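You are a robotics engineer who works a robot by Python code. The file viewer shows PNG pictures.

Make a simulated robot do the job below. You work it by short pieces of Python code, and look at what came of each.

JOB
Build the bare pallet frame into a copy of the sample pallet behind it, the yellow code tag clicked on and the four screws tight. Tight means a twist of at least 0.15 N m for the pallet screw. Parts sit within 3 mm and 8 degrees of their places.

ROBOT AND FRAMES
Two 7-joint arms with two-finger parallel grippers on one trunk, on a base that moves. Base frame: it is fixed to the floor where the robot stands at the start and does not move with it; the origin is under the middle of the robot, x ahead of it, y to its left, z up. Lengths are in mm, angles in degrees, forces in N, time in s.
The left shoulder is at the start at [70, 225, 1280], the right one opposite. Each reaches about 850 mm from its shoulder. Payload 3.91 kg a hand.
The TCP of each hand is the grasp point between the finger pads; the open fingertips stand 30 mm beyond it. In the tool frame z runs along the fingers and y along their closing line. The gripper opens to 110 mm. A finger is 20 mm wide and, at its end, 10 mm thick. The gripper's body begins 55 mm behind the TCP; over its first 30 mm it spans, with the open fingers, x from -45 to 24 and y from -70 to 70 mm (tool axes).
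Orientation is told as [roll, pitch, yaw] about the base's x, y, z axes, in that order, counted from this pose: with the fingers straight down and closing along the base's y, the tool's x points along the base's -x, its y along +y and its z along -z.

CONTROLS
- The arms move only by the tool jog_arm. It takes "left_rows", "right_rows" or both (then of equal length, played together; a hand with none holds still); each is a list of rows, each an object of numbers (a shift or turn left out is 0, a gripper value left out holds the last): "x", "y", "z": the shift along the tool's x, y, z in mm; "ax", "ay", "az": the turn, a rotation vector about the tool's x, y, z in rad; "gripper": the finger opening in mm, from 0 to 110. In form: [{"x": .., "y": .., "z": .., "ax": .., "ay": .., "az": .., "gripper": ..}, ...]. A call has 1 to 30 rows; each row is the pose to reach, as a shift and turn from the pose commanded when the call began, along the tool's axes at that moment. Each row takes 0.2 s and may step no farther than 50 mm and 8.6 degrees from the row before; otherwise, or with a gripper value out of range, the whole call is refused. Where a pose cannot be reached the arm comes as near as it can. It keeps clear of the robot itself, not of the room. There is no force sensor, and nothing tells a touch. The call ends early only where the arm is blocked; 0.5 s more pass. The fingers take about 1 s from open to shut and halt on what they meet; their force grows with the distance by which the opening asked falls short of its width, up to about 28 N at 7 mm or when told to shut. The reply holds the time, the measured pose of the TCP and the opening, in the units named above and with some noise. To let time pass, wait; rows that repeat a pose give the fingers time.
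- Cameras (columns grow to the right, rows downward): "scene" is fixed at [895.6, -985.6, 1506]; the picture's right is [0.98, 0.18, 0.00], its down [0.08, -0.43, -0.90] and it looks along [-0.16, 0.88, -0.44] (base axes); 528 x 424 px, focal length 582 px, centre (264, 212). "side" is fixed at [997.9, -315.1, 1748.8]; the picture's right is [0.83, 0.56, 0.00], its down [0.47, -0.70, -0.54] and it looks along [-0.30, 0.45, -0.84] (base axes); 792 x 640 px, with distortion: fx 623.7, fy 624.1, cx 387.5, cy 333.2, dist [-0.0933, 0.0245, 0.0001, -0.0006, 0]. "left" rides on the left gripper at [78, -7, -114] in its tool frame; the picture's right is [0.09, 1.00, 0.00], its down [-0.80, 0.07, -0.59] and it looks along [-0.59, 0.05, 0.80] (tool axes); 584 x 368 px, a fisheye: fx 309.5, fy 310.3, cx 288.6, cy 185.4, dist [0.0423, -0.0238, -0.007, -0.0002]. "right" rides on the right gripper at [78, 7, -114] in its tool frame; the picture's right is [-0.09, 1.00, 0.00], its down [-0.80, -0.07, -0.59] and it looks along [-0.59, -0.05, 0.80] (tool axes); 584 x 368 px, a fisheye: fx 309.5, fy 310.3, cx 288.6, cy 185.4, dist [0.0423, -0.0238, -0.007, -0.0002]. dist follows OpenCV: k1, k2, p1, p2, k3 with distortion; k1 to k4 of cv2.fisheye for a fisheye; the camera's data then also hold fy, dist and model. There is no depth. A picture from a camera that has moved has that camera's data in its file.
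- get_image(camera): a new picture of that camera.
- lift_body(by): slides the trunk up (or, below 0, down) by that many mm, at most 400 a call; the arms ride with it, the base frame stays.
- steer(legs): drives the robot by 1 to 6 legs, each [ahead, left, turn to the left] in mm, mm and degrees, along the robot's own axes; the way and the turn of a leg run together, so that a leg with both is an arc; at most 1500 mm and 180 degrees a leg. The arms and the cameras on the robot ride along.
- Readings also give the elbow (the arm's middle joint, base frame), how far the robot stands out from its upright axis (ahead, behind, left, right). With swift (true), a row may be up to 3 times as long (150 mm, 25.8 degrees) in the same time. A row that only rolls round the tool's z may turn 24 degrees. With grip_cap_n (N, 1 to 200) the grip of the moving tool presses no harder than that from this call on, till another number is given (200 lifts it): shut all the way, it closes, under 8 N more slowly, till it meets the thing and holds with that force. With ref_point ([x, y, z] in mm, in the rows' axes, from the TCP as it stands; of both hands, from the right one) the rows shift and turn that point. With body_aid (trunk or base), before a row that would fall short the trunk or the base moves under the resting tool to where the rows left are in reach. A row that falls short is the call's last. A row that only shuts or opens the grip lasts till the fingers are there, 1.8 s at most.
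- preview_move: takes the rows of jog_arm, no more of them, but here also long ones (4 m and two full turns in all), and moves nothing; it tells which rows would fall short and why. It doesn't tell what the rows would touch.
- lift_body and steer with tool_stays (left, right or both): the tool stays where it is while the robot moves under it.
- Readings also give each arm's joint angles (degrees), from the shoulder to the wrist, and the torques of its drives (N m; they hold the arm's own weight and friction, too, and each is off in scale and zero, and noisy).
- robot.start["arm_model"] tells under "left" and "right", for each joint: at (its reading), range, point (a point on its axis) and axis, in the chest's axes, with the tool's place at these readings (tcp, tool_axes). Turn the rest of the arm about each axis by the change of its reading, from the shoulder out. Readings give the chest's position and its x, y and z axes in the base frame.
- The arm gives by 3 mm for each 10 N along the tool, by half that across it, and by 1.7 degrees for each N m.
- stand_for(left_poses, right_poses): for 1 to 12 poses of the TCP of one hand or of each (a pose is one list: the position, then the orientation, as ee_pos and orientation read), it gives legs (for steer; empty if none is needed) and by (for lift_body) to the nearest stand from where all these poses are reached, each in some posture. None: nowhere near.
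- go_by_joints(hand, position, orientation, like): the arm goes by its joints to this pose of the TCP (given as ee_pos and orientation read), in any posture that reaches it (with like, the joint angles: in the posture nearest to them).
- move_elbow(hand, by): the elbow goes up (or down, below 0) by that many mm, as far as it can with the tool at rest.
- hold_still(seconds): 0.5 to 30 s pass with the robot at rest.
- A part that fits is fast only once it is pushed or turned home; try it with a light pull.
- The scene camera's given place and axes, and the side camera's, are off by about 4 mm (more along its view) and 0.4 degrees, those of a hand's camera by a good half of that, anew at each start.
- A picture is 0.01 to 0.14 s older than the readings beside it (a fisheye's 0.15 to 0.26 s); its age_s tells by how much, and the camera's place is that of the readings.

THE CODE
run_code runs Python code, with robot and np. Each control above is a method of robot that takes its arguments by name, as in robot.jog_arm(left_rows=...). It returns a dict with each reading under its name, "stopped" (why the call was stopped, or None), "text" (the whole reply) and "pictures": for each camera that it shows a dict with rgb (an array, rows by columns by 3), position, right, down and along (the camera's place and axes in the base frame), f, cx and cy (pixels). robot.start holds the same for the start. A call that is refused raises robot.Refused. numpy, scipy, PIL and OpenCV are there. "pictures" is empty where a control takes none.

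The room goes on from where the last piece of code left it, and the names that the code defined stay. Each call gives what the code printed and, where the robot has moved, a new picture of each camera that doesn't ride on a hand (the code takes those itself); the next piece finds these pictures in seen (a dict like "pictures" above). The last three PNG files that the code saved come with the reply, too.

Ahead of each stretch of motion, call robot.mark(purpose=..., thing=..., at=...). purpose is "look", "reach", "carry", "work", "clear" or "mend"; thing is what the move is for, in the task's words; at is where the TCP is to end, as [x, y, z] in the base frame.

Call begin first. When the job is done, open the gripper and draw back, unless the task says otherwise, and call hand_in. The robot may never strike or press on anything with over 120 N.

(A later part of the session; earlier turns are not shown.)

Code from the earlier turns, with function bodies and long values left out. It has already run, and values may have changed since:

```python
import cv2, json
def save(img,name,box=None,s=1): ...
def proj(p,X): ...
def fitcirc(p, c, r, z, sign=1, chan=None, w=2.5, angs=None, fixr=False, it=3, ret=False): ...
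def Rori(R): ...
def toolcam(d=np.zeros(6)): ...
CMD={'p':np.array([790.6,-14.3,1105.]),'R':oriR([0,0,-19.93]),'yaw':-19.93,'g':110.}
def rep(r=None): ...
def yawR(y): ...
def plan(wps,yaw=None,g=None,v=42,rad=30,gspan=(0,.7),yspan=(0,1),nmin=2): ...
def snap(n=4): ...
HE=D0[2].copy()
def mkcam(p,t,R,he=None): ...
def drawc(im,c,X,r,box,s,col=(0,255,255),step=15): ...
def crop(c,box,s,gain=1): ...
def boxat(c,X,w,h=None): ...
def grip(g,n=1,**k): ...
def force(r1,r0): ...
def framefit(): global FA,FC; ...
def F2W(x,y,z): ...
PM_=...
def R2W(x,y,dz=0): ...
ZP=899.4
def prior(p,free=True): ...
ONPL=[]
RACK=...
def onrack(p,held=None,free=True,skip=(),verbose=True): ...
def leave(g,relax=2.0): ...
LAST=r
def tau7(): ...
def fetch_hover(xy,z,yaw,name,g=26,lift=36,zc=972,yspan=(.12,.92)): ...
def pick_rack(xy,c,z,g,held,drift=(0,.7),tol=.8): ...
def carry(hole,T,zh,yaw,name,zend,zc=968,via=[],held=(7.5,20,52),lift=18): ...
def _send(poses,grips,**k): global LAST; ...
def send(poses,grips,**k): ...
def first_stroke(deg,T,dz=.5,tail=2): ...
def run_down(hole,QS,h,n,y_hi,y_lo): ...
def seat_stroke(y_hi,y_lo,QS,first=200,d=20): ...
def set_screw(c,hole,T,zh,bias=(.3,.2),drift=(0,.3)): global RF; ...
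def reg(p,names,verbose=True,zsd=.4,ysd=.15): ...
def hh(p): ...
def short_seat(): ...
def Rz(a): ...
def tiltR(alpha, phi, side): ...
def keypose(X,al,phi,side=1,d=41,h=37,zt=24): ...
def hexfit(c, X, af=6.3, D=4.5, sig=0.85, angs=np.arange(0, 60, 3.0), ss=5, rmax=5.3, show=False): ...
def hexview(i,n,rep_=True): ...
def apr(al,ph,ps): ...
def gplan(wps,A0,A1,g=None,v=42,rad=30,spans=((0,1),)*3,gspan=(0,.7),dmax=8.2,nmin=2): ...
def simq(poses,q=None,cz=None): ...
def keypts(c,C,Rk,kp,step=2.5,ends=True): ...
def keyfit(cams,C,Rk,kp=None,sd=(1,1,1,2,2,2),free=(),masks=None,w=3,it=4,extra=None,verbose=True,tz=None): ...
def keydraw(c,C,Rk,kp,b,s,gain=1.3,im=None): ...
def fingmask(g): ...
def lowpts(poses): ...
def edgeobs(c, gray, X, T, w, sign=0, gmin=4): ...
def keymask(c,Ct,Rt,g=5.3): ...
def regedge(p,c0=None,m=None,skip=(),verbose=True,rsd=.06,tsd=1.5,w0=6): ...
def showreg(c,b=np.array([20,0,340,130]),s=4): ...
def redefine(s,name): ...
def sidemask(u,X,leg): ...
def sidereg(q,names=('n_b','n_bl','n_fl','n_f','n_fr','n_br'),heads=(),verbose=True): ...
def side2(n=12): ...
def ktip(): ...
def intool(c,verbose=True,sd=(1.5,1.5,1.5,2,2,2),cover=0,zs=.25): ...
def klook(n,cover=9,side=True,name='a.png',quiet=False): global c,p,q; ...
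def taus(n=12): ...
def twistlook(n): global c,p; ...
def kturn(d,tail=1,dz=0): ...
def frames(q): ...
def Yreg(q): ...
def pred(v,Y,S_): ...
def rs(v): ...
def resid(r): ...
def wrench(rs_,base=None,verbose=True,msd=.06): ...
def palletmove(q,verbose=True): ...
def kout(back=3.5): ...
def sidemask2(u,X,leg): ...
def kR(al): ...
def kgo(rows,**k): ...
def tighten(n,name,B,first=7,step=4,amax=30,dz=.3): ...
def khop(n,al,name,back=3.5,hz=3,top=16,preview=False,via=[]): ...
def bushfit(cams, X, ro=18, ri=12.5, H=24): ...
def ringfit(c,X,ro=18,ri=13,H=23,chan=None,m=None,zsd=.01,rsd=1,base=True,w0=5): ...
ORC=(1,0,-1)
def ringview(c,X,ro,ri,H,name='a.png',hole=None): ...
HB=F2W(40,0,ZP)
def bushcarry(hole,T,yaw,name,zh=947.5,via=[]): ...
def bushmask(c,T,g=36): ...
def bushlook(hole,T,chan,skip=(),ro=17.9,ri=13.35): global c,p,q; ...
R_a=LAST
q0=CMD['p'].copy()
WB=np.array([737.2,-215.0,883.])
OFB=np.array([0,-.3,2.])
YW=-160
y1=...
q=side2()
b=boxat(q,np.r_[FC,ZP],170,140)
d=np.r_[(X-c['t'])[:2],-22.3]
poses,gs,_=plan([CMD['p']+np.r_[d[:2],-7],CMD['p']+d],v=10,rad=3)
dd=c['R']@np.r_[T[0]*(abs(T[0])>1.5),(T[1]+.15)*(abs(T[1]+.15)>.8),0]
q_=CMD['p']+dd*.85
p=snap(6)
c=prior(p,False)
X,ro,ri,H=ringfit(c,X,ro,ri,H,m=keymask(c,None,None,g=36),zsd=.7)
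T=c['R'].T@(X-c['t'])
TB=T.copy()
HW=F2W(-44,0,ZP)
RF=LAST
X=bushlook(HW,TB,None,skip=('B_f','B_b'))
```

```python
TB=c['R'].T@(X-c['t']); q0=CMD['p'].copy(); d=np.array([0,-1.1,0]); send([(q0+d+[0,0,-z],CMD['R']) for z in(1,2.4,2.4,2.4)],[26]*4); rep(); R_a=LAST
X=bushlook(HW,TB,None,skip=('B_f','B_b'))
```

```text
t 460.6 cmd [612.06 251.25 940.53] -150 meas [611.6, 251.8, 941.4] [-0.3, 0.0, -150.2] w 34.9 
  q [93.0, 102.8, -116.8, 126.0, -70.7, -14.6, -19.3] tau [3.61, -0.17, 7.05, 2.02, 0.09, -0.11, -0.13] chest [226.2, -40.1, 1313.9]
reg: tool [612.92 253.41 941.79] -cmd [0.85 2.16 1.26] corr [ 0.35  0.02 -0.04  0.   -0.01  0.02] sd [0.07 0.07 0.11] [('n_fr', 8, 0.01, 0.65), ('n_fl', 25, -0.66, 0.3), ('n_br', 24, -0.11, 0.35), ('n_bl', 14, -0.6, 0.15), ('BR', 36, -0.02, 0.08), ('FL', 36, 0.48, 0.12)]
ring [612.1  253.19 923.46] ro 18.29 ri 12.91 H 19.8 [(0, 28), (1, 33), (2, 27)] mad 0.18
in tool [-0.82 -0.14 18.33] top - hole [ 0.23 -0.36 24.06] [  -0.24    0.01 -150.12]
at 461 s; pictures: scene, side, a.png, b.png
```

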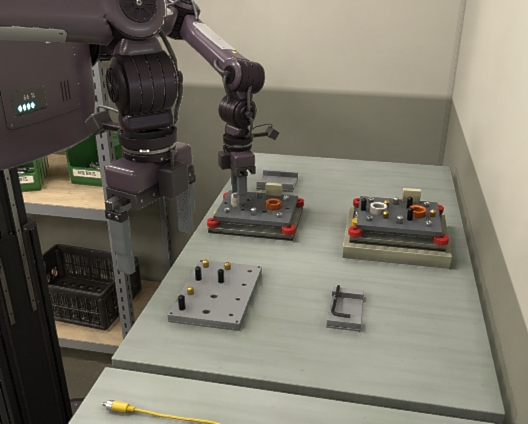

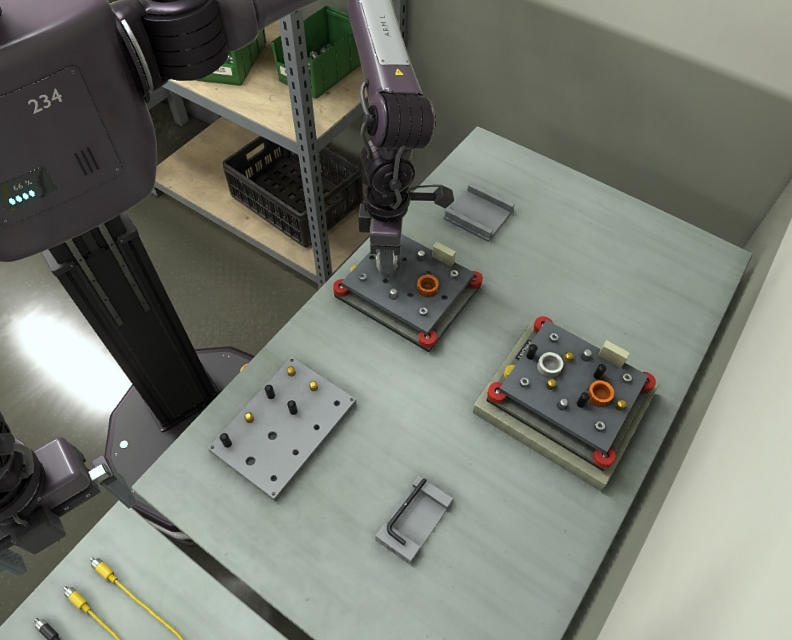

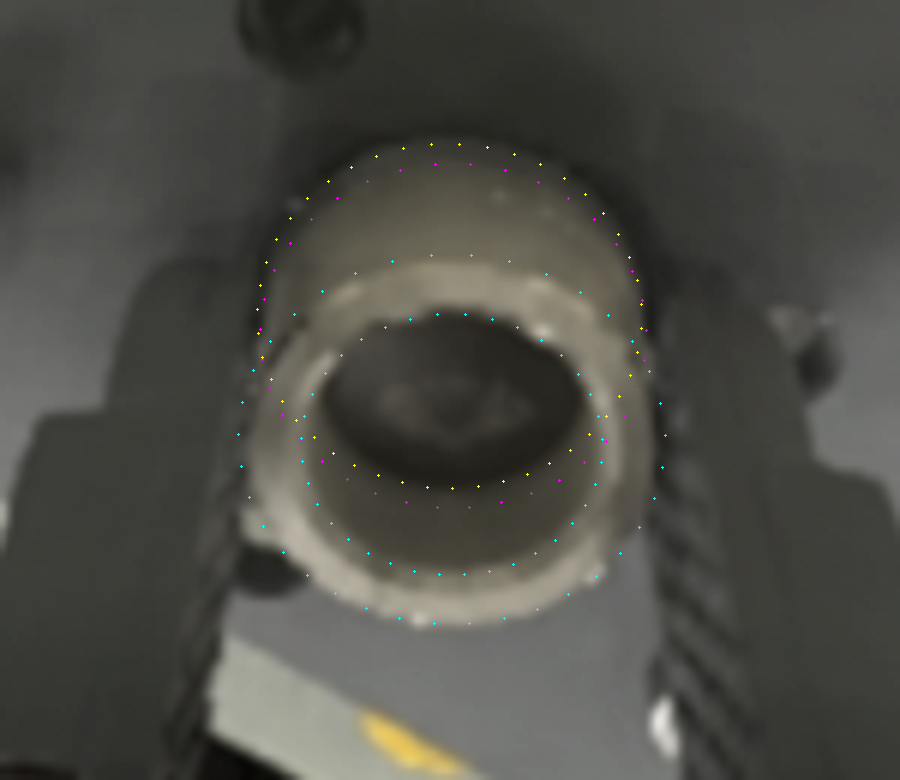

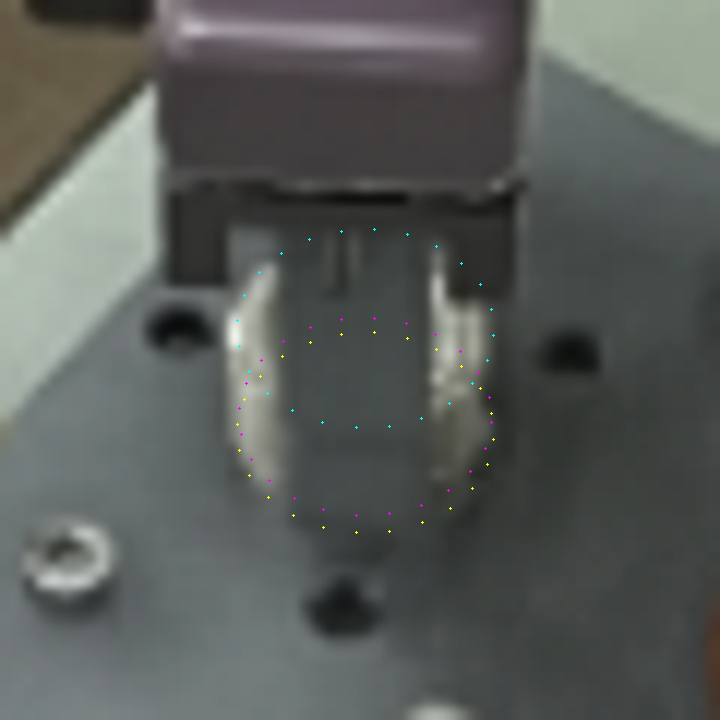

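```python
q0=CMD['p'].copy(); d=np.array([.1,.55,0]); send([(q0+d+[0,0,-z],CMD['R']) for z in(.3,1.8,3.3,4.6,4.6)],[26]*5); rep(); F=force(LAST,R_a)[0]; print(F,force(LAST,RF)[0])
if F[2]>-4.5 and LAST['left_ee_pos'][2]-CMD['p'][2]<3.2:
    q0=CMD['p'].copy(); send([(q0+[0,0,-z],CMD['R']) for z in(3,5.8,7.6,7.6,7.6)],[26]*5); rep(); print(force(LAST,R_a)[0],force(LAST,RF)[0])
X=bushlook(HW,TB,None,skip=('B_f','B_b'))
```

```text
t 461.7 cmd [612.16 251.8  935.93] -150 meas [612.4, 250.8, 937.6] [-0.3, 0.2, -150.2] w 34.9 
  q [92.5, 102.3, -117.4, 125.6, -69.7, -15.1, -19.3] tau [3.11, -0.6, 6.23, 3.22, 0.29, 0.6, -0.11] chest [227.6, -37.8, 1313.0]
[-1.74 -3.02 -1.38] [-2.12 -2.28 -0.  ]
t 462.8 cmd [612.16 251.8  928.33] -150 meas [612.0, 252.9, 932.3] [-0.3, 0.3, -150.1] w 34.9 
  q [91.9, 101.8, -118.0, 125.0, -68.3, -15.4, -19.7] tau [2.5, -0.57, 4.87, 2.97, 0.27, 0.89, -0.1] chest [224.8, -38.5, 1314.4]
[-1.81 -3.21 -5.94] [-2.19 -2.48 -4.53]
reg: tool [613.17 253.84 932.13] -cmd [1.   2.04 3.8 ] corr [ 0.43 -0.09  0.98 -0.06 -0.1  -0.05] sd [0.1  0.07 0.12] [('n_f', 13, -0.51, 0.16), ('n_fl', 20, -0.81, 0.3), ('n_br', 20, -0.47, 0.32), ('n_bl', 18, -0.65, 0.37), ('BR', 36, 0.03, 0.08), ('FL', 36, 0.48, 0.13)]
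ring [612.88 253.87 913.79] ro 18.64 ri 12.53 H 13.0 [(0, 30), (1, 32), (2, 25)] mad 0.21
in tool [-0.34 -0.11 18.33] top - hole [ 1.01  0.32 14.39] [  -0.19    0.33 -150.11]
at 463 s; pictures: scene, side, a.png, b.png
```

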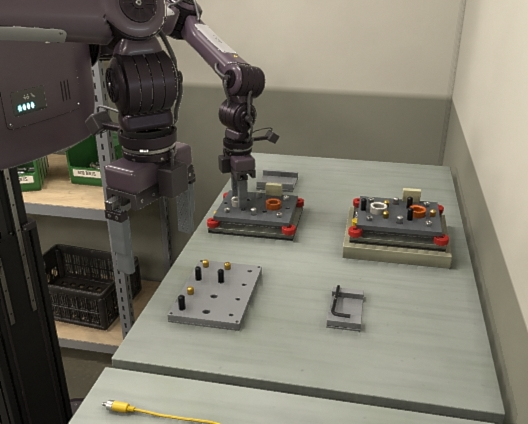

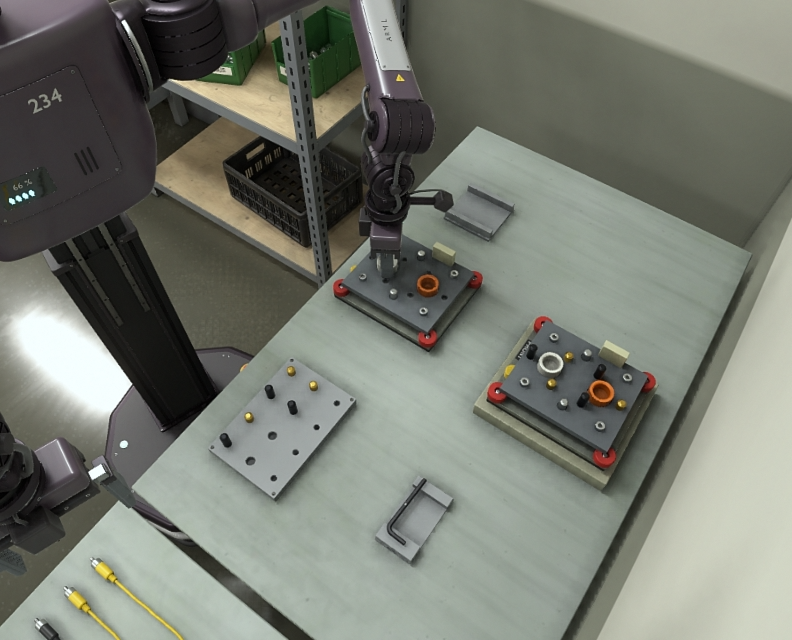

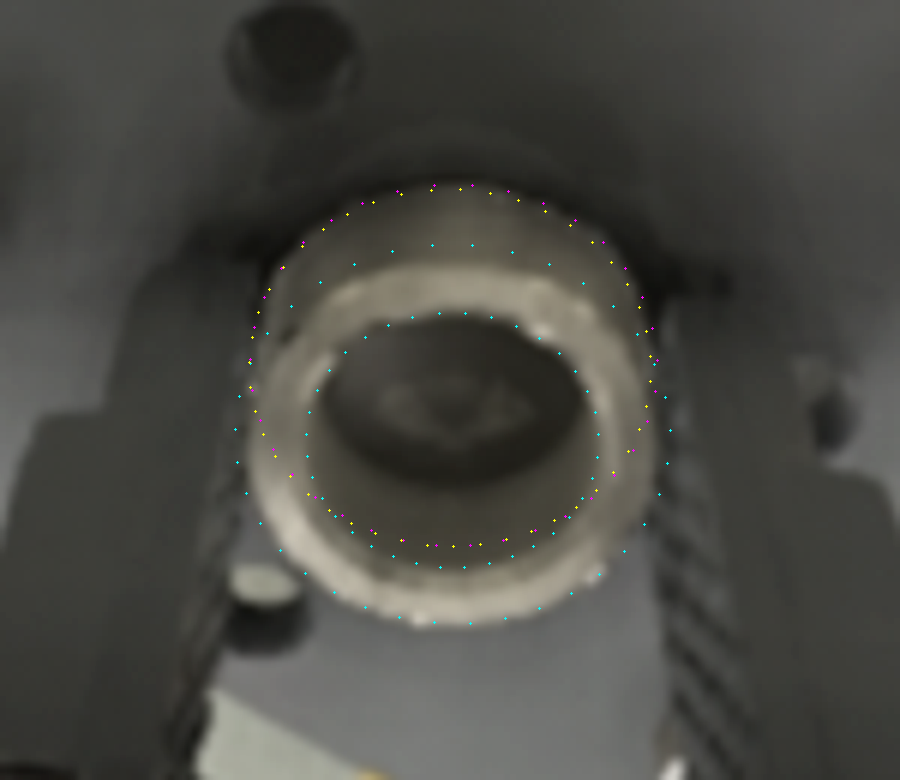

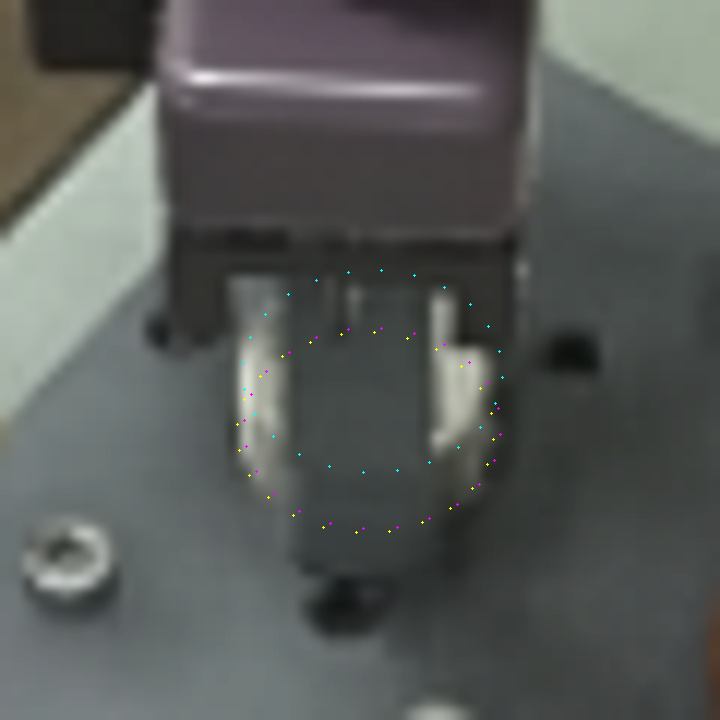

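```python
robot.mark(purpose='clear',thing='white bush',at=[float(HW[0]),float(HW[1]),968.])
leave(46,2.2); ONPL.append((HW.copy(),18.6,16)); OFF=np.array([0,.2,2.1]); print(RACK)
xy=(0,75); ZB=875.6+33.6
p,c=fetch_hover(xy,ZB,-130,'brass pin',g=26,zc=970)
b=boxat(c,R2W(*xy),110,110); im=crop(c,b,7,1.2); drawc(im,c,R2W(*xy),6.2,b,7); drawc(im,c,R2W(*xy)+[0,0,12],6,b,7,(255,0,255)); save(im,'a.png')
q=side2(); b=boxat(q,np.r_[FC,ZP],170,140); save(crop(q,b,6),'b.png')
```

```text
{(-46, -75): 'black', (-46, -25): 'brass', (-46, 25): 'black', (-46, 75): 'brass', (0, -75): 'hole7', (0, -25): 'hole7', (0, 25): 'black', (0, 75): 'brass', (46, -75): 'hole4', (46, -25): 'hole4', (46, 25): 'hole4', (46, 75): 'hole4', (-61, -93): 'c', (-61, 93): 'c', (61, -93): 'c', (61, 93): 'c'}
t 466.9 cmd [642.24  -0.15 923.1 ] -130 meas [642.0, 0.3, 926.1] [0.0, 0.3, -130.0] w 25.6 
  q [84.9, 47.2, -109.1, 115.3, -70.7, -13.2, 46.4] tau [12.86, 0.77, 7.28, 1.31, 0.12, -0.18, -0.14] chest [226.2, -39.7, 1313.9]
on rack: tool [643.02   0.43 926.83] R [ 0.77 75.4 ] [   0.      0.31 -129.97] -cmd [0.78 0.58 3.73] corr [0.85 0.33 1.24] [((0, 75), [0.2, 0.1], 6.6), ((46, -25), [-0.2, 0.8], 4.3), ((46, 25), [0.0, 0.1], 4.9), ((46, 75), [-0.2, -0.3], 4.9), ((-61, 93), [-0.1, -0.0], 2.8), ((61, 93), [0.1, -0.1], 2.8)]
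at 467 s; pictures: scene, side, a.png, b.png
```

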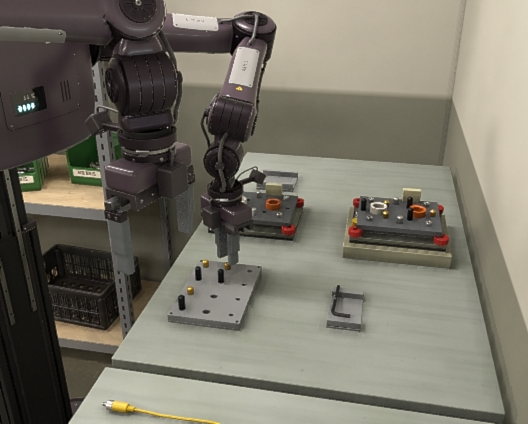

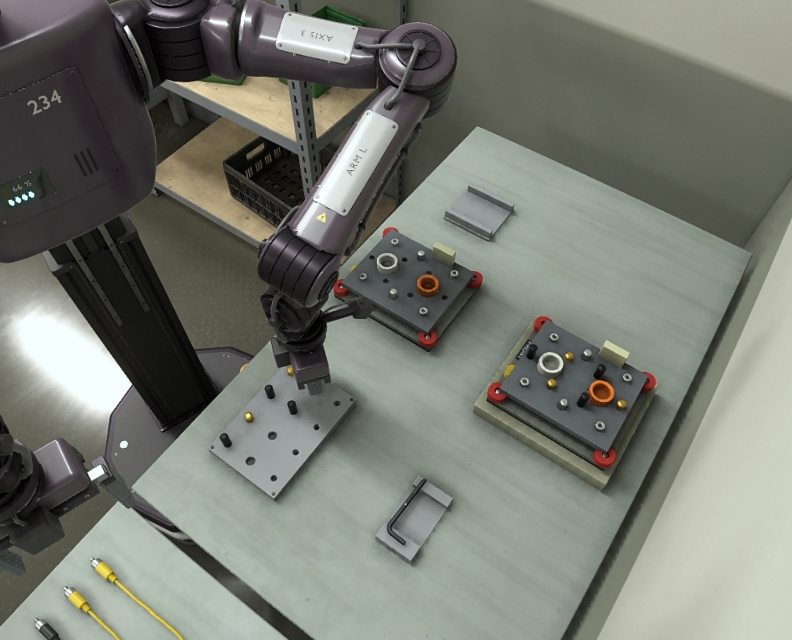

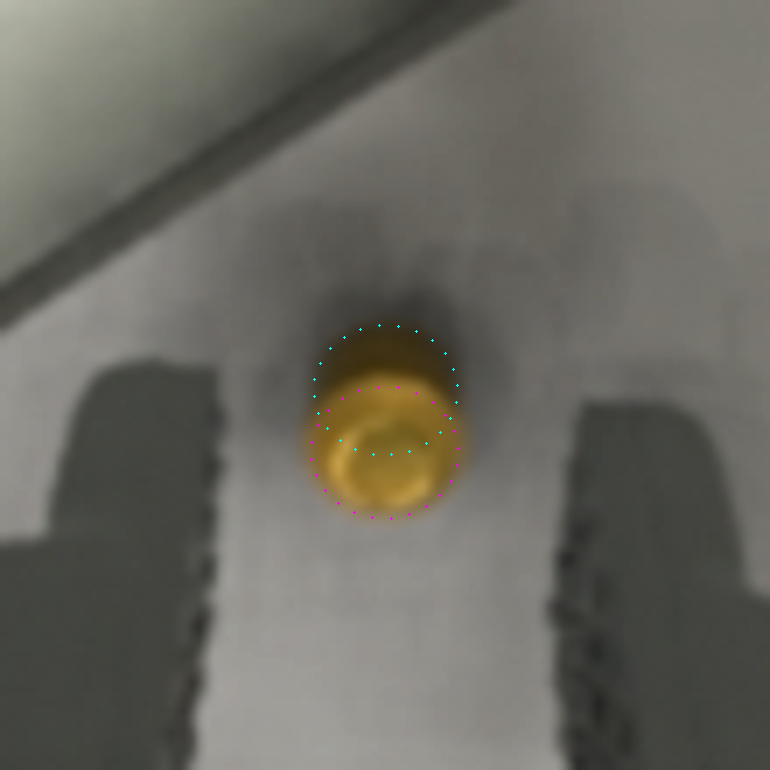

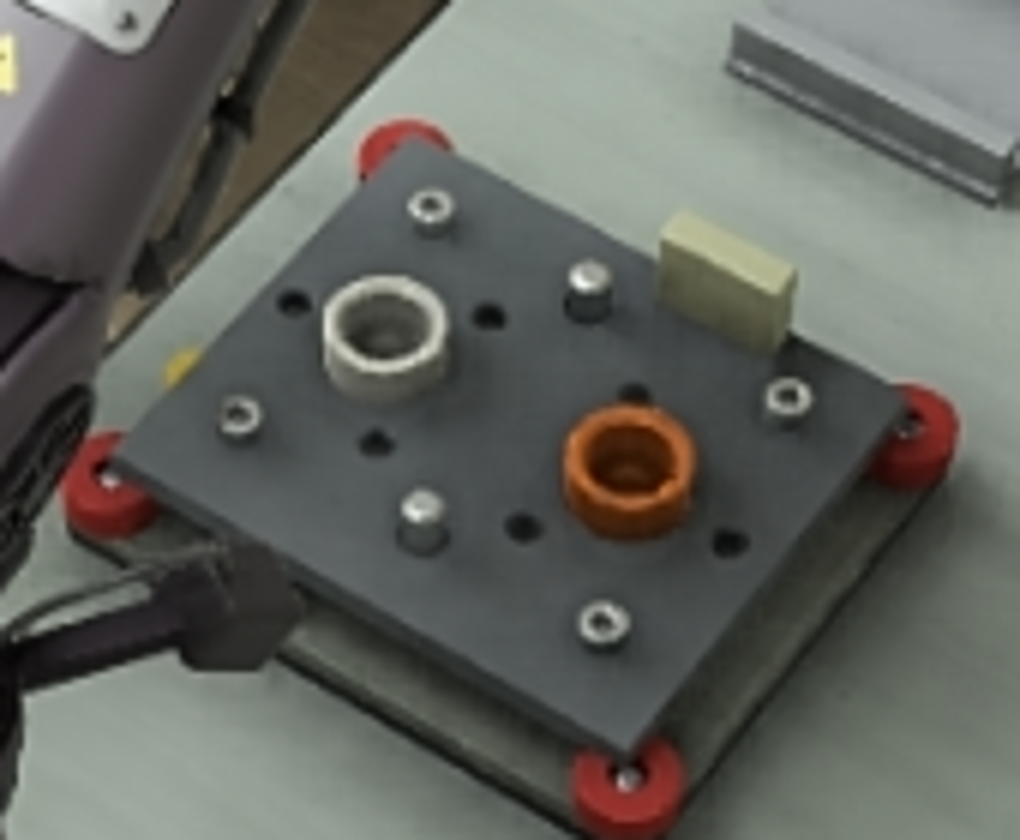

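```python
def pinpick(xy,c,z,h,drift=(0,.5)):
    X=R2W(*xy)-yawR(CMD['yaw'])@np.array([0,-.15,0]); off=c['t']-CMD['p']; off[2]=OFF[2]; tg=np.r_[X[:2]-drift,z]-off; held=(7.5,z-875.6-h-1,z-875.6+1)
    poses,gs,_=plan([np.r_[tg[:2],CMD['p'][2]-6],tg],v=11,rad=3); send(poses+poses[-1:]*2,gs+gs[-1:]*2)
    p=snap(); cc=onrack(p,held,skip=[xy],verbose=False); T=cc['R'].T@(R2W(*xy)-cc['t']); print('before closing',T,'z',cc['t'][2],LAST['left_ee_pos'][2])
    dd=cc['R']@np.r_[T[0]*(abs(T[0])>1.5),(T[1]+.15)*(abs(T[1]+.15)>.7),0]
    if np.linalg.norm(dd)>0: send([(CMD['p']+dd*.8,CMD['R'])]*2,[CMD['g'],4])
    else: grip(4)
    rep(); p=snap(6); cc=onrack(p,held,skip=[xy],verbose=False); T=cc['R'].T@(R2W(*xy)-cc['t']); print('shoulder in tool',T,'z',cc['t'][2])
    assert 10.5<LAST['left_width']<13.5
    RACK[xy]='hole5'; return p,cc,T
def pinview(p,c,T,h,hole=None,name='a.png',sh=10):
    tc=toolcam(HE); tc['rgb']=p['rgb']; b=np.array([258,95,322,185]); im0=crop(tc,b,9,1.7); im=im0.copy()
    drawc(im,tc,T,6.5,b,9,step=20); drawc(im,tc,T-[0,0,h-2.5],6.5,b,9,(255,0,255),20); drawc(im,tc,T+[0,0,sh],4.7,b,9,(0,255,0),30)
    if hole is not None: drawc(im,c,hole,5.2,b,9,(255,255,0),20)
    save(np.hstack([im0,im]),name)
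ZB=875.6+33.1
p,c,T=pinpick(xy,c,ZB,12); pinview(p,c,T,12)
```

```text
before closing [ 0.24  0.08 33.73] z 909.330275152901 908.1
t 468.8 cmd [641.57  -1.12 906.6 ] -130 meas [641.3, -0.4, 908.2] [-0.1, 0.3, -130.0] w 11.9 
  q [82.8, 46.5, -109.9, 113.5, -68.8, -14.7, 45.1] tau [13.12, 0.66, 7.28, 2.33, 0.02, 0.03, -0.1] chest [226.3, -39.8, 1313.9]
shoulder in tool [-0.14  0.53 34.05] z 909.6546404808832
at 469 s; pictures: scene, side, a.png
```

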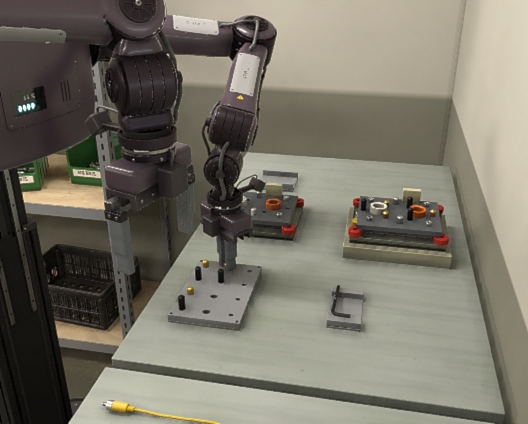

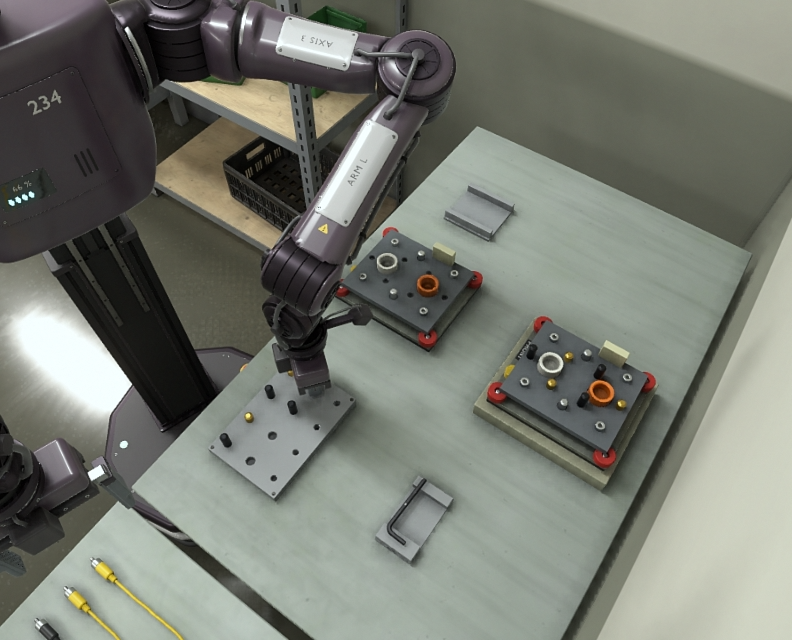

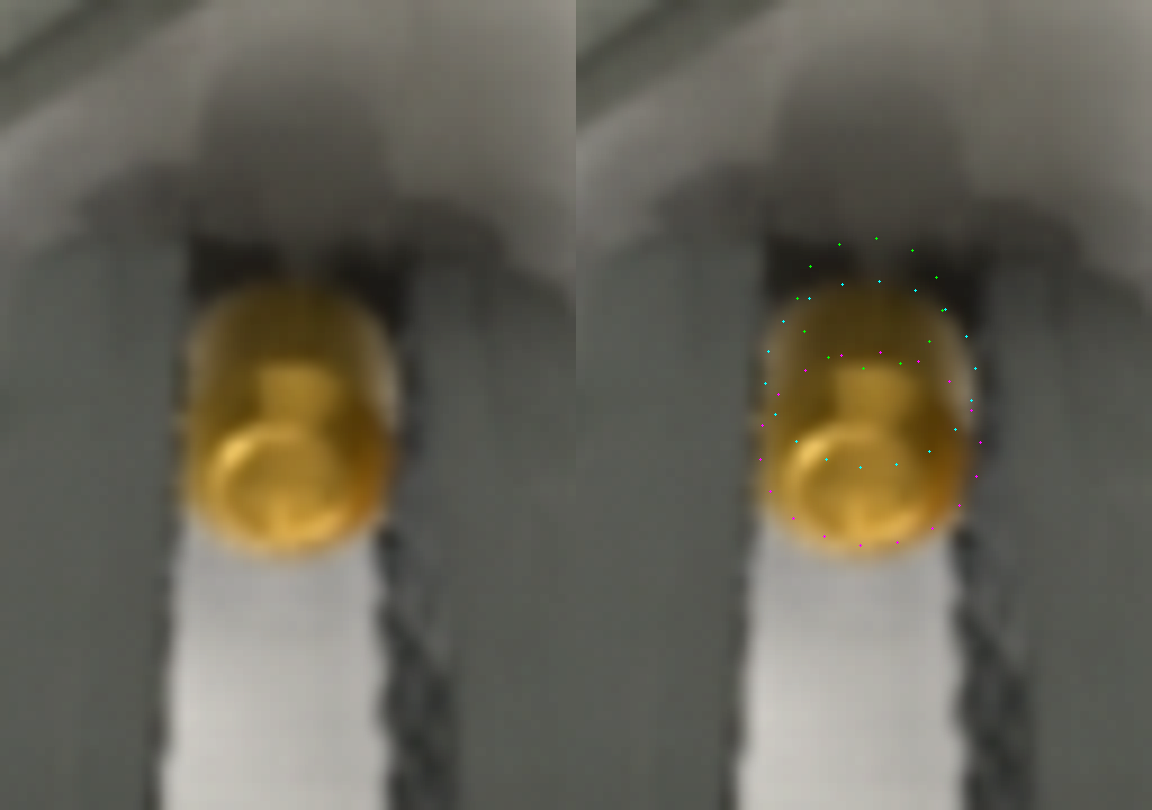

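```python
OFP=np.array([.6,2.0,1.6])
def pincarry(hole,T,yaw,name,clear=17,via=[]):
    zh=ZP+clear+T[2]; tg=np.r_[hole[:2]-(yawR(yaw)@np.r_[T[:2],0])[:2],zh]-OFP; zc=ZP+T[2]+12+31
    robot.mark(purpose='carry',thing=name,at=[tg[0],tg[1],ZP+T[2]])
    poses,gs,y1=plan([CMD['p']+[0,0,16],np.r_[CMD['p'][:2],zc]]+via+[np.r_[tg[:2],zc],tg+[0,0,3]],yaw,rad=14,v=42,yspan=(.12,.92))
    R=poses[-1][1]; poses+=[(tg+[0,0,1],R)]+[(tg,R)]*3; send(poses,gs+gs[-1:]*4); CMD['yaw']=y1; rep()
def pinlook(hole,T,h,hn,sh=10,side=False):
    global p,c,q
    p=snap(8); c0=prior(p,False); c0=mkcam(p,(c0['t']+[.4,1.5,-.2]+CMD['p']+OFP)/2,c0['R']); m=keymask(c0,None,None,g=12); a=np.radians(np.arange(0,360,20)); tc=toolcam(HE)
    cv2.fillConvexPoly(m,cv2.convexHull(proj(tc,[[T[0]+r_*np.cos(t),T[1]+r_*np.sin(t),z] for t in a for r_,z in((8,T[2]-h),(8,T[2]),(6.5,T[2]+sh))]).astype(np.int32)),1)
    c=regedge(p,c0,m=m,w0=4.5,skip=('B_f','B_b')); e=c['t']+c['R']@(T+[0,0,sh])-hole; print('foot - hole',e,Rori(c['R'])); pinview(p,c,T,h,hole,sh=sh)
    if side:
        q=side2(); b=boxat(q,hole+[0,0,10],40); im=crop(q,b,16,1.4); im0=im.copy(); Sx=c['t']+c['R']@T; drawc(im,q,Sx,6.5,b,16); drawc(im,q,Sx-[0,0,sh],4.7,b,16,(0,255,0),30); drawc(im,q,hole,5.2,b,16,(255,255,0),20); save(np.hstack([im0,im]),'b.png')
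    return e
T=np.array([-.15,-.1,33.6]); hn='n_b'; hole=F2W(*PM_[hn][:2],ZP)
pincarry(hole,T,-181,'brass pin'); RF=LAST; e=pinlook(hole,T,12,hn,side=True)
```

```text
t 472.1 cmd [728.39 248.94 948.4 ] -181 meas [728.4, 250.2, 949.3] [-0.5, 0.2, 179.1] w 11.9 
  q [98.6, 84.9, -117.3, 104.9, -71.6, -4.5, -51.8] tau [9.34, -0.78, 8.57, 0.61, 0.04, -0.1, -0.11] chest [227.5, -39.9, 1309.6]
reg: tool [729.24 251.55 949.59] -cmd [0.85 2.61 1.19] corr [ 0.51  0.25 -0.2  -0.02 -0.   -0.11] sd [0.12 0.09 0.18] [('n_b', 10, -0.43, 0.33), ('BL', 36, 0.19, 0.11), ('BR', 36, 0.21, 0.12)]
foot - hole [0.36 0.95 6.59] [ -0.45   0.14 179.  ]
at 472 s; pictures: scene, side, a.png, b.png
```

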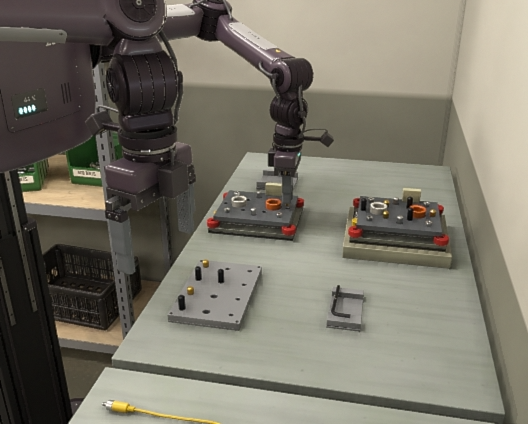

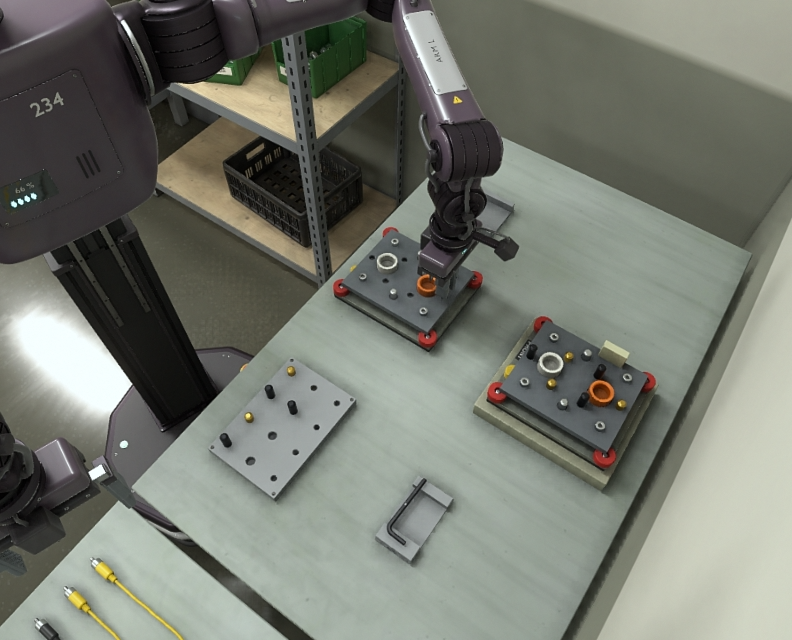

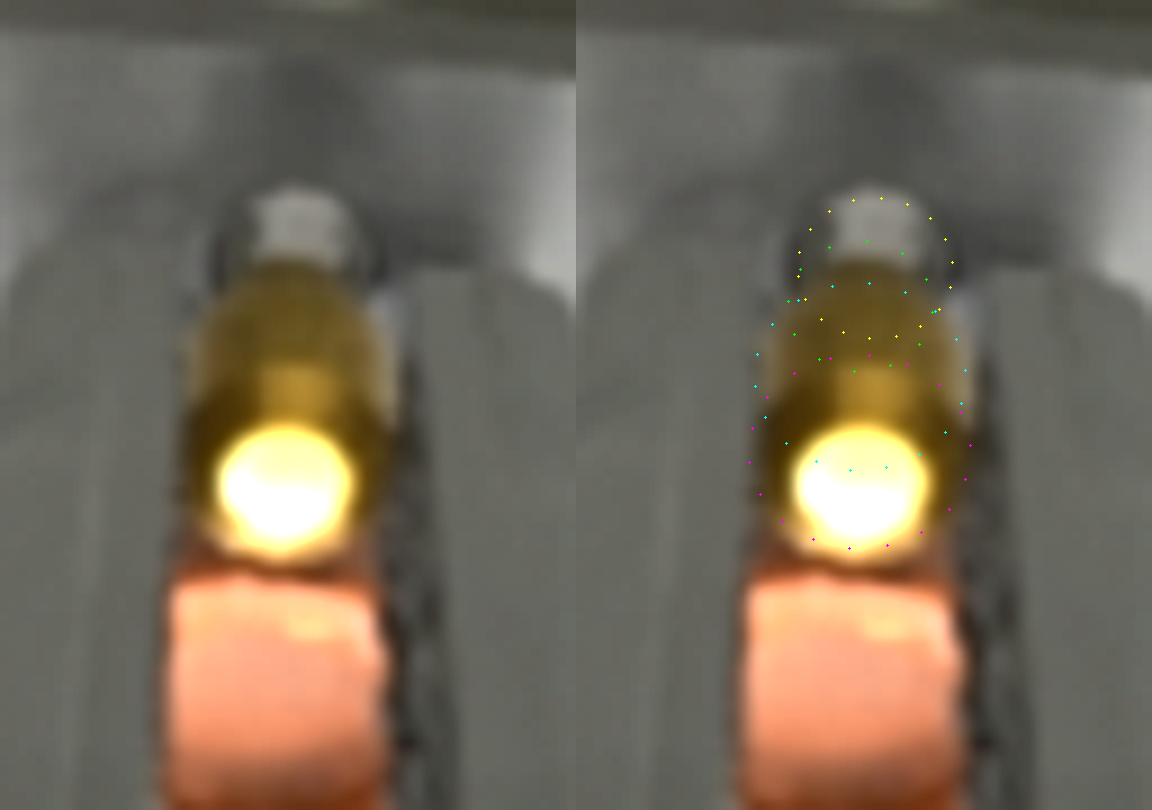

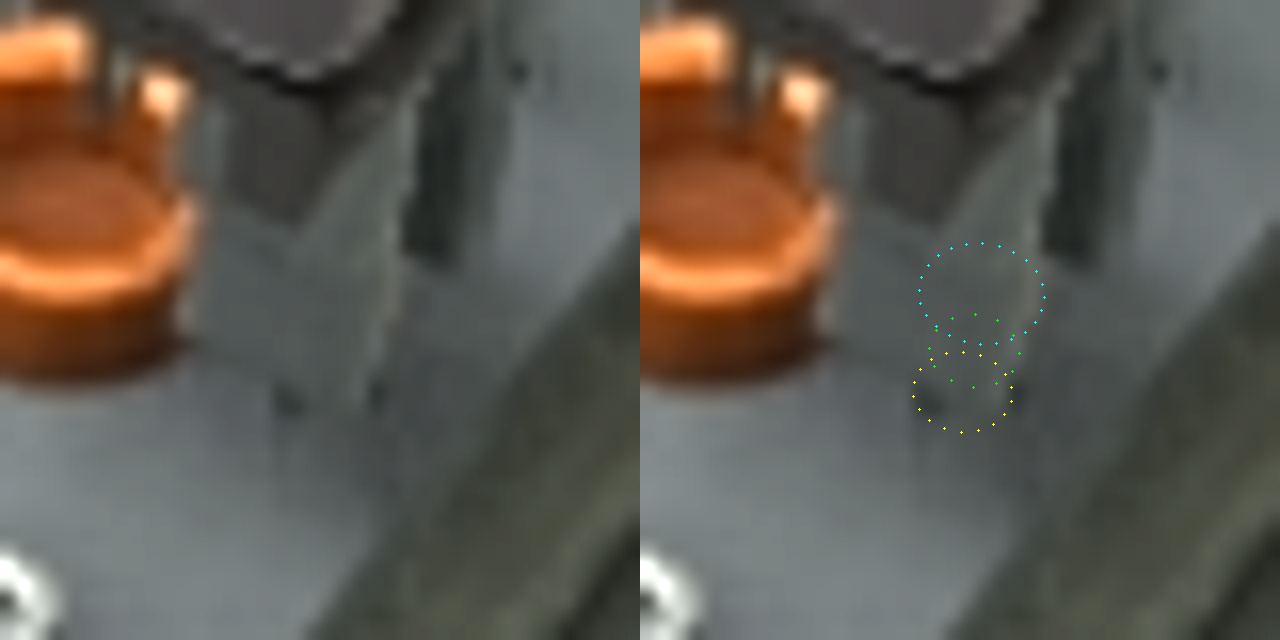

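```python
def pindown(e,T,clear,relax=(0,.4)):
    q0=CMD['p'].copy(); d=np.r_[-(e[:2]-relax),0]; dz=c['t'][2]-T[2]-ZP-clear; n=max(1,int(np.ceil(dz/3.5)))
    send([(q0+d*min(1,(i+1)/max(1,n-1))-[0,0,dz*(i+1)/n],CMD['R']) for i in list(range(n))+[n-1]*2],[4]*(n+2))
def pinin(e,T,R0_,first=4.5):
    q0=CMD['p'].copy(); zo=c['t'][2]-q0[2]; d=np.r_[-e[:2],0]; zend=ZP+T[2]-zo-1.2
    send([(q0+d+[0,0,-z],CMD['R']) for z in(.2,1.7,3.2,first,first)],[4]*5); F=force(LAST,R0_)[0]; dz=LAST['left_ee_pos'][2]-CMD['p'][2]; print('half way: F',F,'z lag %.1f'%dz)
    if F[2]<-5 or dz>3.6: print('NOT FREE'); return False
    q0=CMD['p'].copy(); dz=q0[2]-zend; send([(q0-[0,0,dz*s],CMD['R']) for s in(.4,.8,1,1,1)],[4]*5); rep(); print('F',force(LAST,R0_)[0]); return True
pindown(e,T,10.3); R_a=LAST; e=pinlook(hole,T,12,hn,sh=9)
```

```text
reg: tool [729.15 250.88 944.02] -cmd [1.12 2.49 1.91] corr [ 0.76  0.02 -0.27 -0.03 -0.   -0.06] sd [0.11 0.08 0.17] [('BL', 36, 0.21, 0.09), ('BR', 36, 0.29, 0.13)]
foot - hole [0.29 0.25 2.03] [ -0.42   0.16 179.07]
at 473 s; pictures: scene, side, a.png
```

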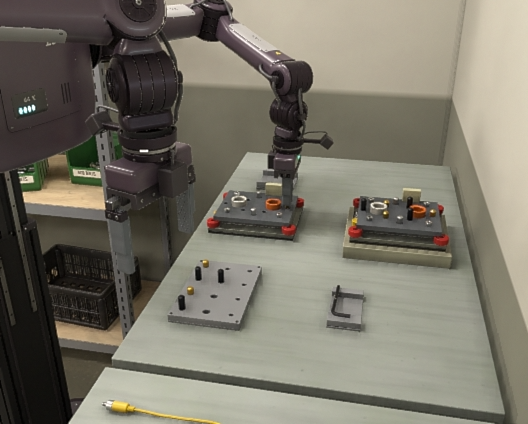

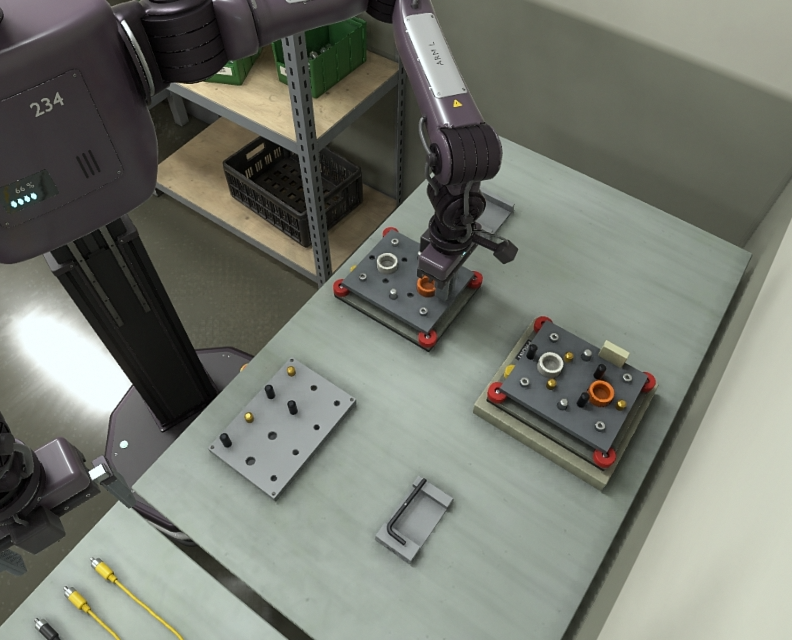

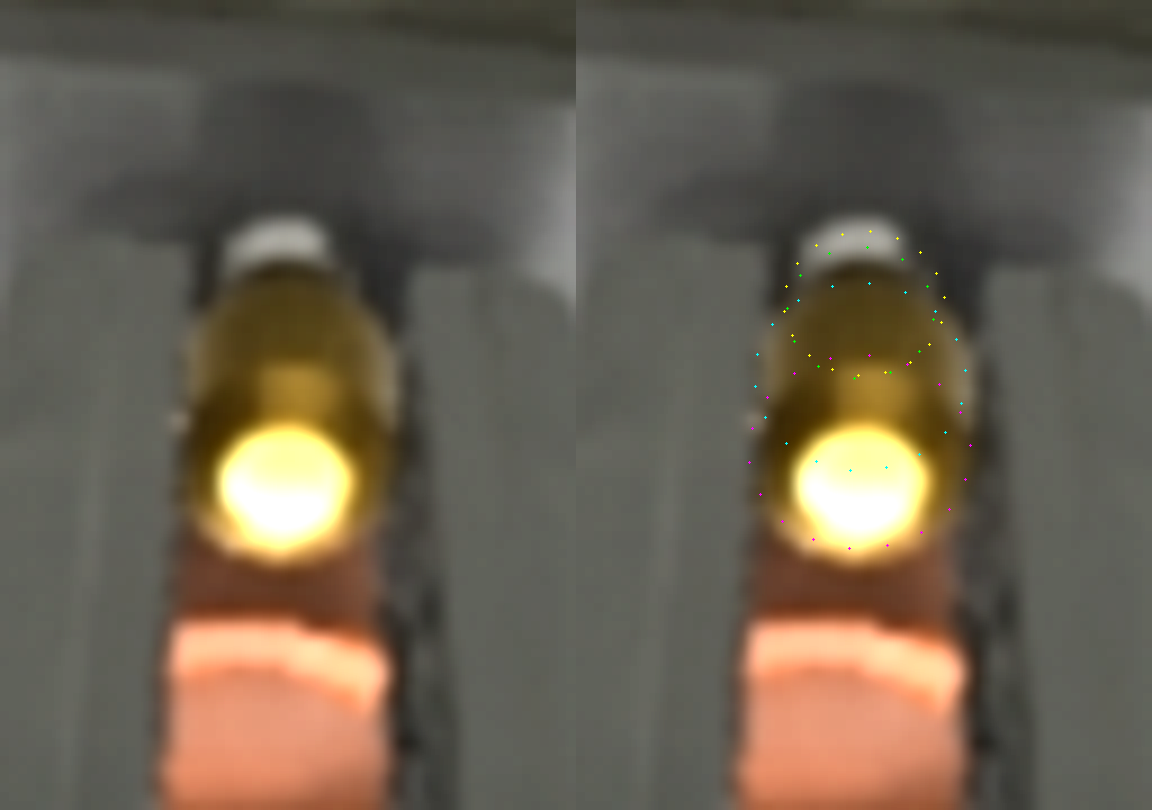

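```python
ok=pinin(np.array([0,.2,0]),T,R_a,first=5.); e=pinlook(hole,T,12,hn,sh=0)
```

```text
half way: F [-2.59 -1.83  2.01] z lag 1.2
t 475.8 cmd [728.03 248.19 929.89] -181 meas [727.6, 249.0, 933.6] [-0.6, 0.4, 179.2] w 11.9 
  q [96.3, 83.7, -118.1, 104.1, -68.6, -5.4, -51.6] tau [6.62, -1.7, 5.65, 1.99, 0.27, 1.5, -0.15] chest [225.6, -38.7, 1309.1]
F [-2.31 -3.73 -8.19]
reg: tool [728.88 250.51 934.43] -cmd [0.84 2.32 4.54] corr [ 0.67  0.11  1.82 -0.02 -0.   -0.04] sd [0.1  0.07 0.15] [('BL', 36, 0.2, 0.08), ('BR', 36, 0.24, 0.08)]
foot - hole [ 0.13 -0.09  1.43] [ -0.59   0.41 179.14]
at 476 s; pictures: scene, side, a.png
```

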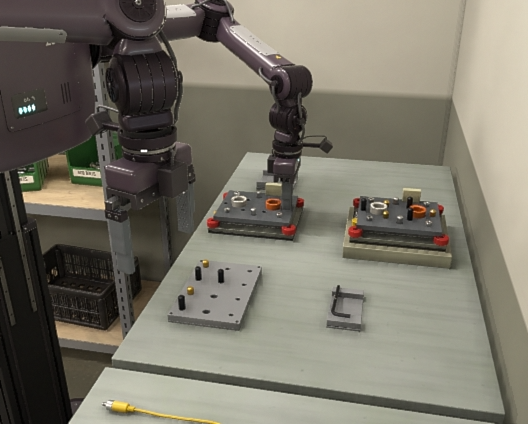

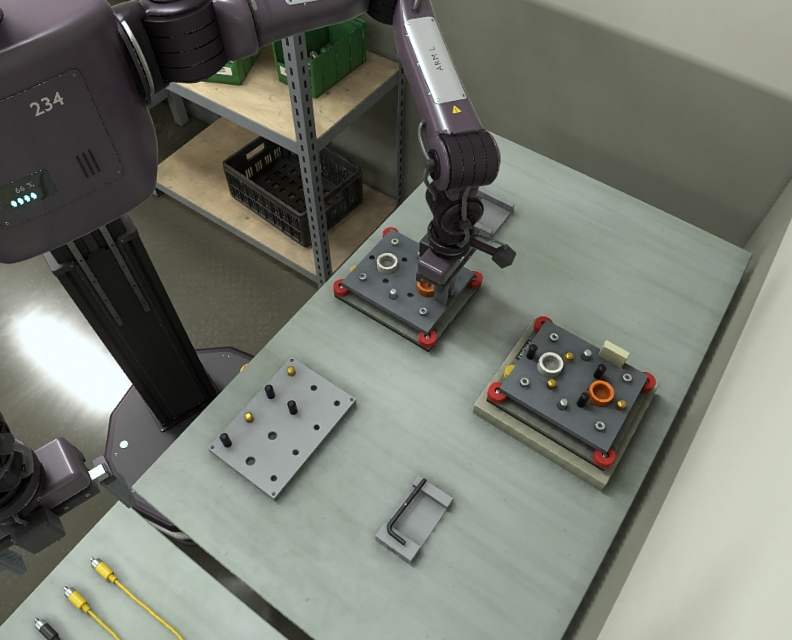

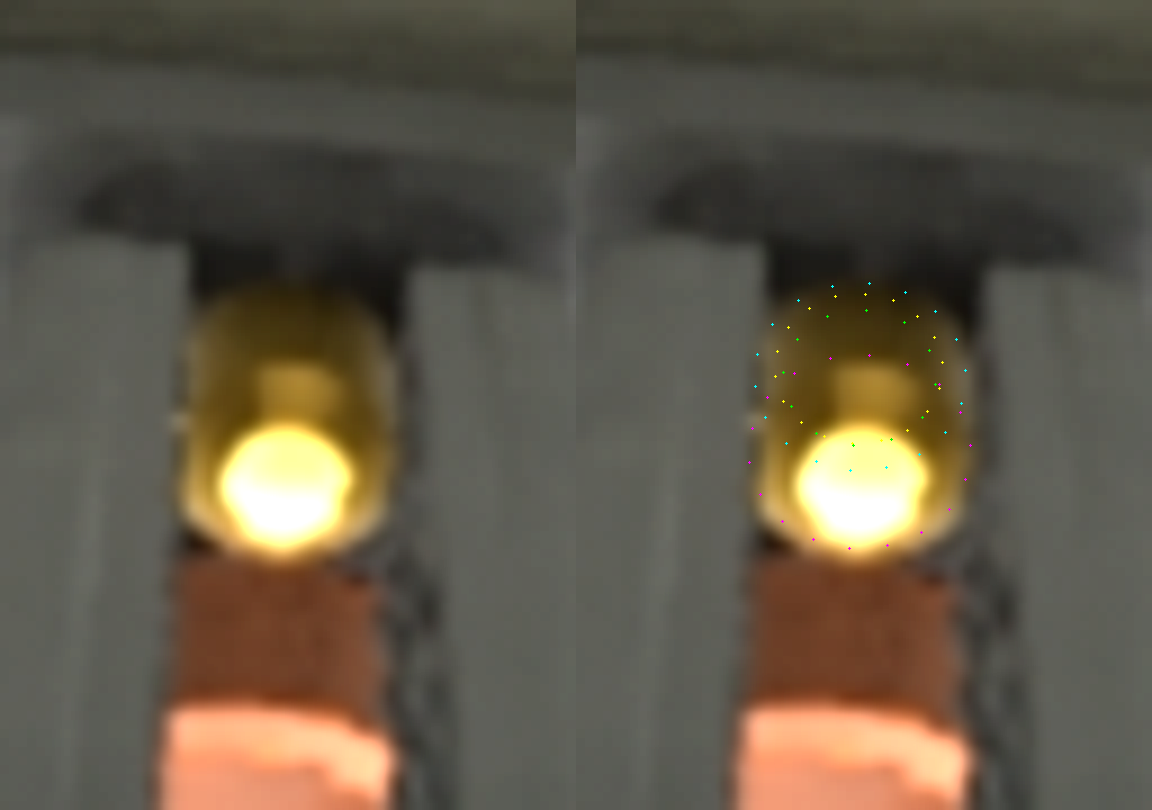

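```python
def pinleave(hole,h,name):
    robot.mark(purpose='clear',thing=name,at=[float(hole[0]),float(hole[1]),972.]); leave(22,2.0); ONPL.append((hole.copy(),7.3,h+1))
pinleave(hole,12,'brass pin'); xy=(-46,75)
p,c=fetch_hover(xy,ZB,-125,'brass pin',g=26,zc=970)
q=side2(); b=boxat(q,hole+[0,0,5],40); im=crop(q,b,14,1.2); drawc(im,q,hole+[0,0,12],4.2,b,14); drawc(im,q,hole,6.5,b,14,(255,0,255)); save(im,'b.png')
X,rf,er=fitcirc(q,hole+[0,0,12],4.3,ZP+12,w=2,sign=-1); print(X-hole,rf,er)
p,c,T=pinpick(xy,c,ZB,12); pinview(p,c,T,12)
```

```text
t 480.7 cmd [596.25   0.93 922.6 ] -125 meas [595.8, 2.2, 923.5] [-0.3, 0.1, -125.0] w 25.8 
  q [86.9, 46.1, -113.5, 123.1, -69.4, -15.7, 59.5] tau [12.76, -0.06, 7.47, 2.06, -0.02, 0.09, -0.07] chest [228.5, -41.2, 1311.0]
on rack: tool [596.61   2.05 925.07] R [-45.67  75.92] [  -0.3     0.13 -125.01] -cmd [0.36 1.11 2.47] corr [0.72 0.59 0.57] [((-46, 75), [0.2, 0.3], 6.3), ((0, 25), [0.1, -0.2], 6.1), ((0, 75), [0.1, -0.2], 5.4), ((46, -25), [-0.3, 1.0], 4.2), ((46, 25), [-0.2, -0.1], 4.7), ((46, 75), [-0.4, -0.1], 4.6), ((61, 93), [0.2, 0.1], 2.8)]
[ 0.3  -0.19 12.  ] 6.4149406081269476 0.1719909191114528
before closing [-0.16 -0.89 33.33] z 908.9315177329097 908.6
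t 482.5 cmd [595.53  -0.23 906.6 ] -125 meas [595.6, 0.8, 909.7] [0.0, 0.5, -125.1] w 11.8 
  q [84.8, 45.1, -114.4, 121.4, -67.8, -17.9, 58.6] tau [12.55, 0.17, 6.94, 2.34, 0.06, 0.05, -0.1] chest [228.5, -41.3, 1311.0]
shoulder in tool [ 0.1   0.33 33.71] z 909.3151368398156
at 483 s; pictures: scene, side, b.png, a.png
```

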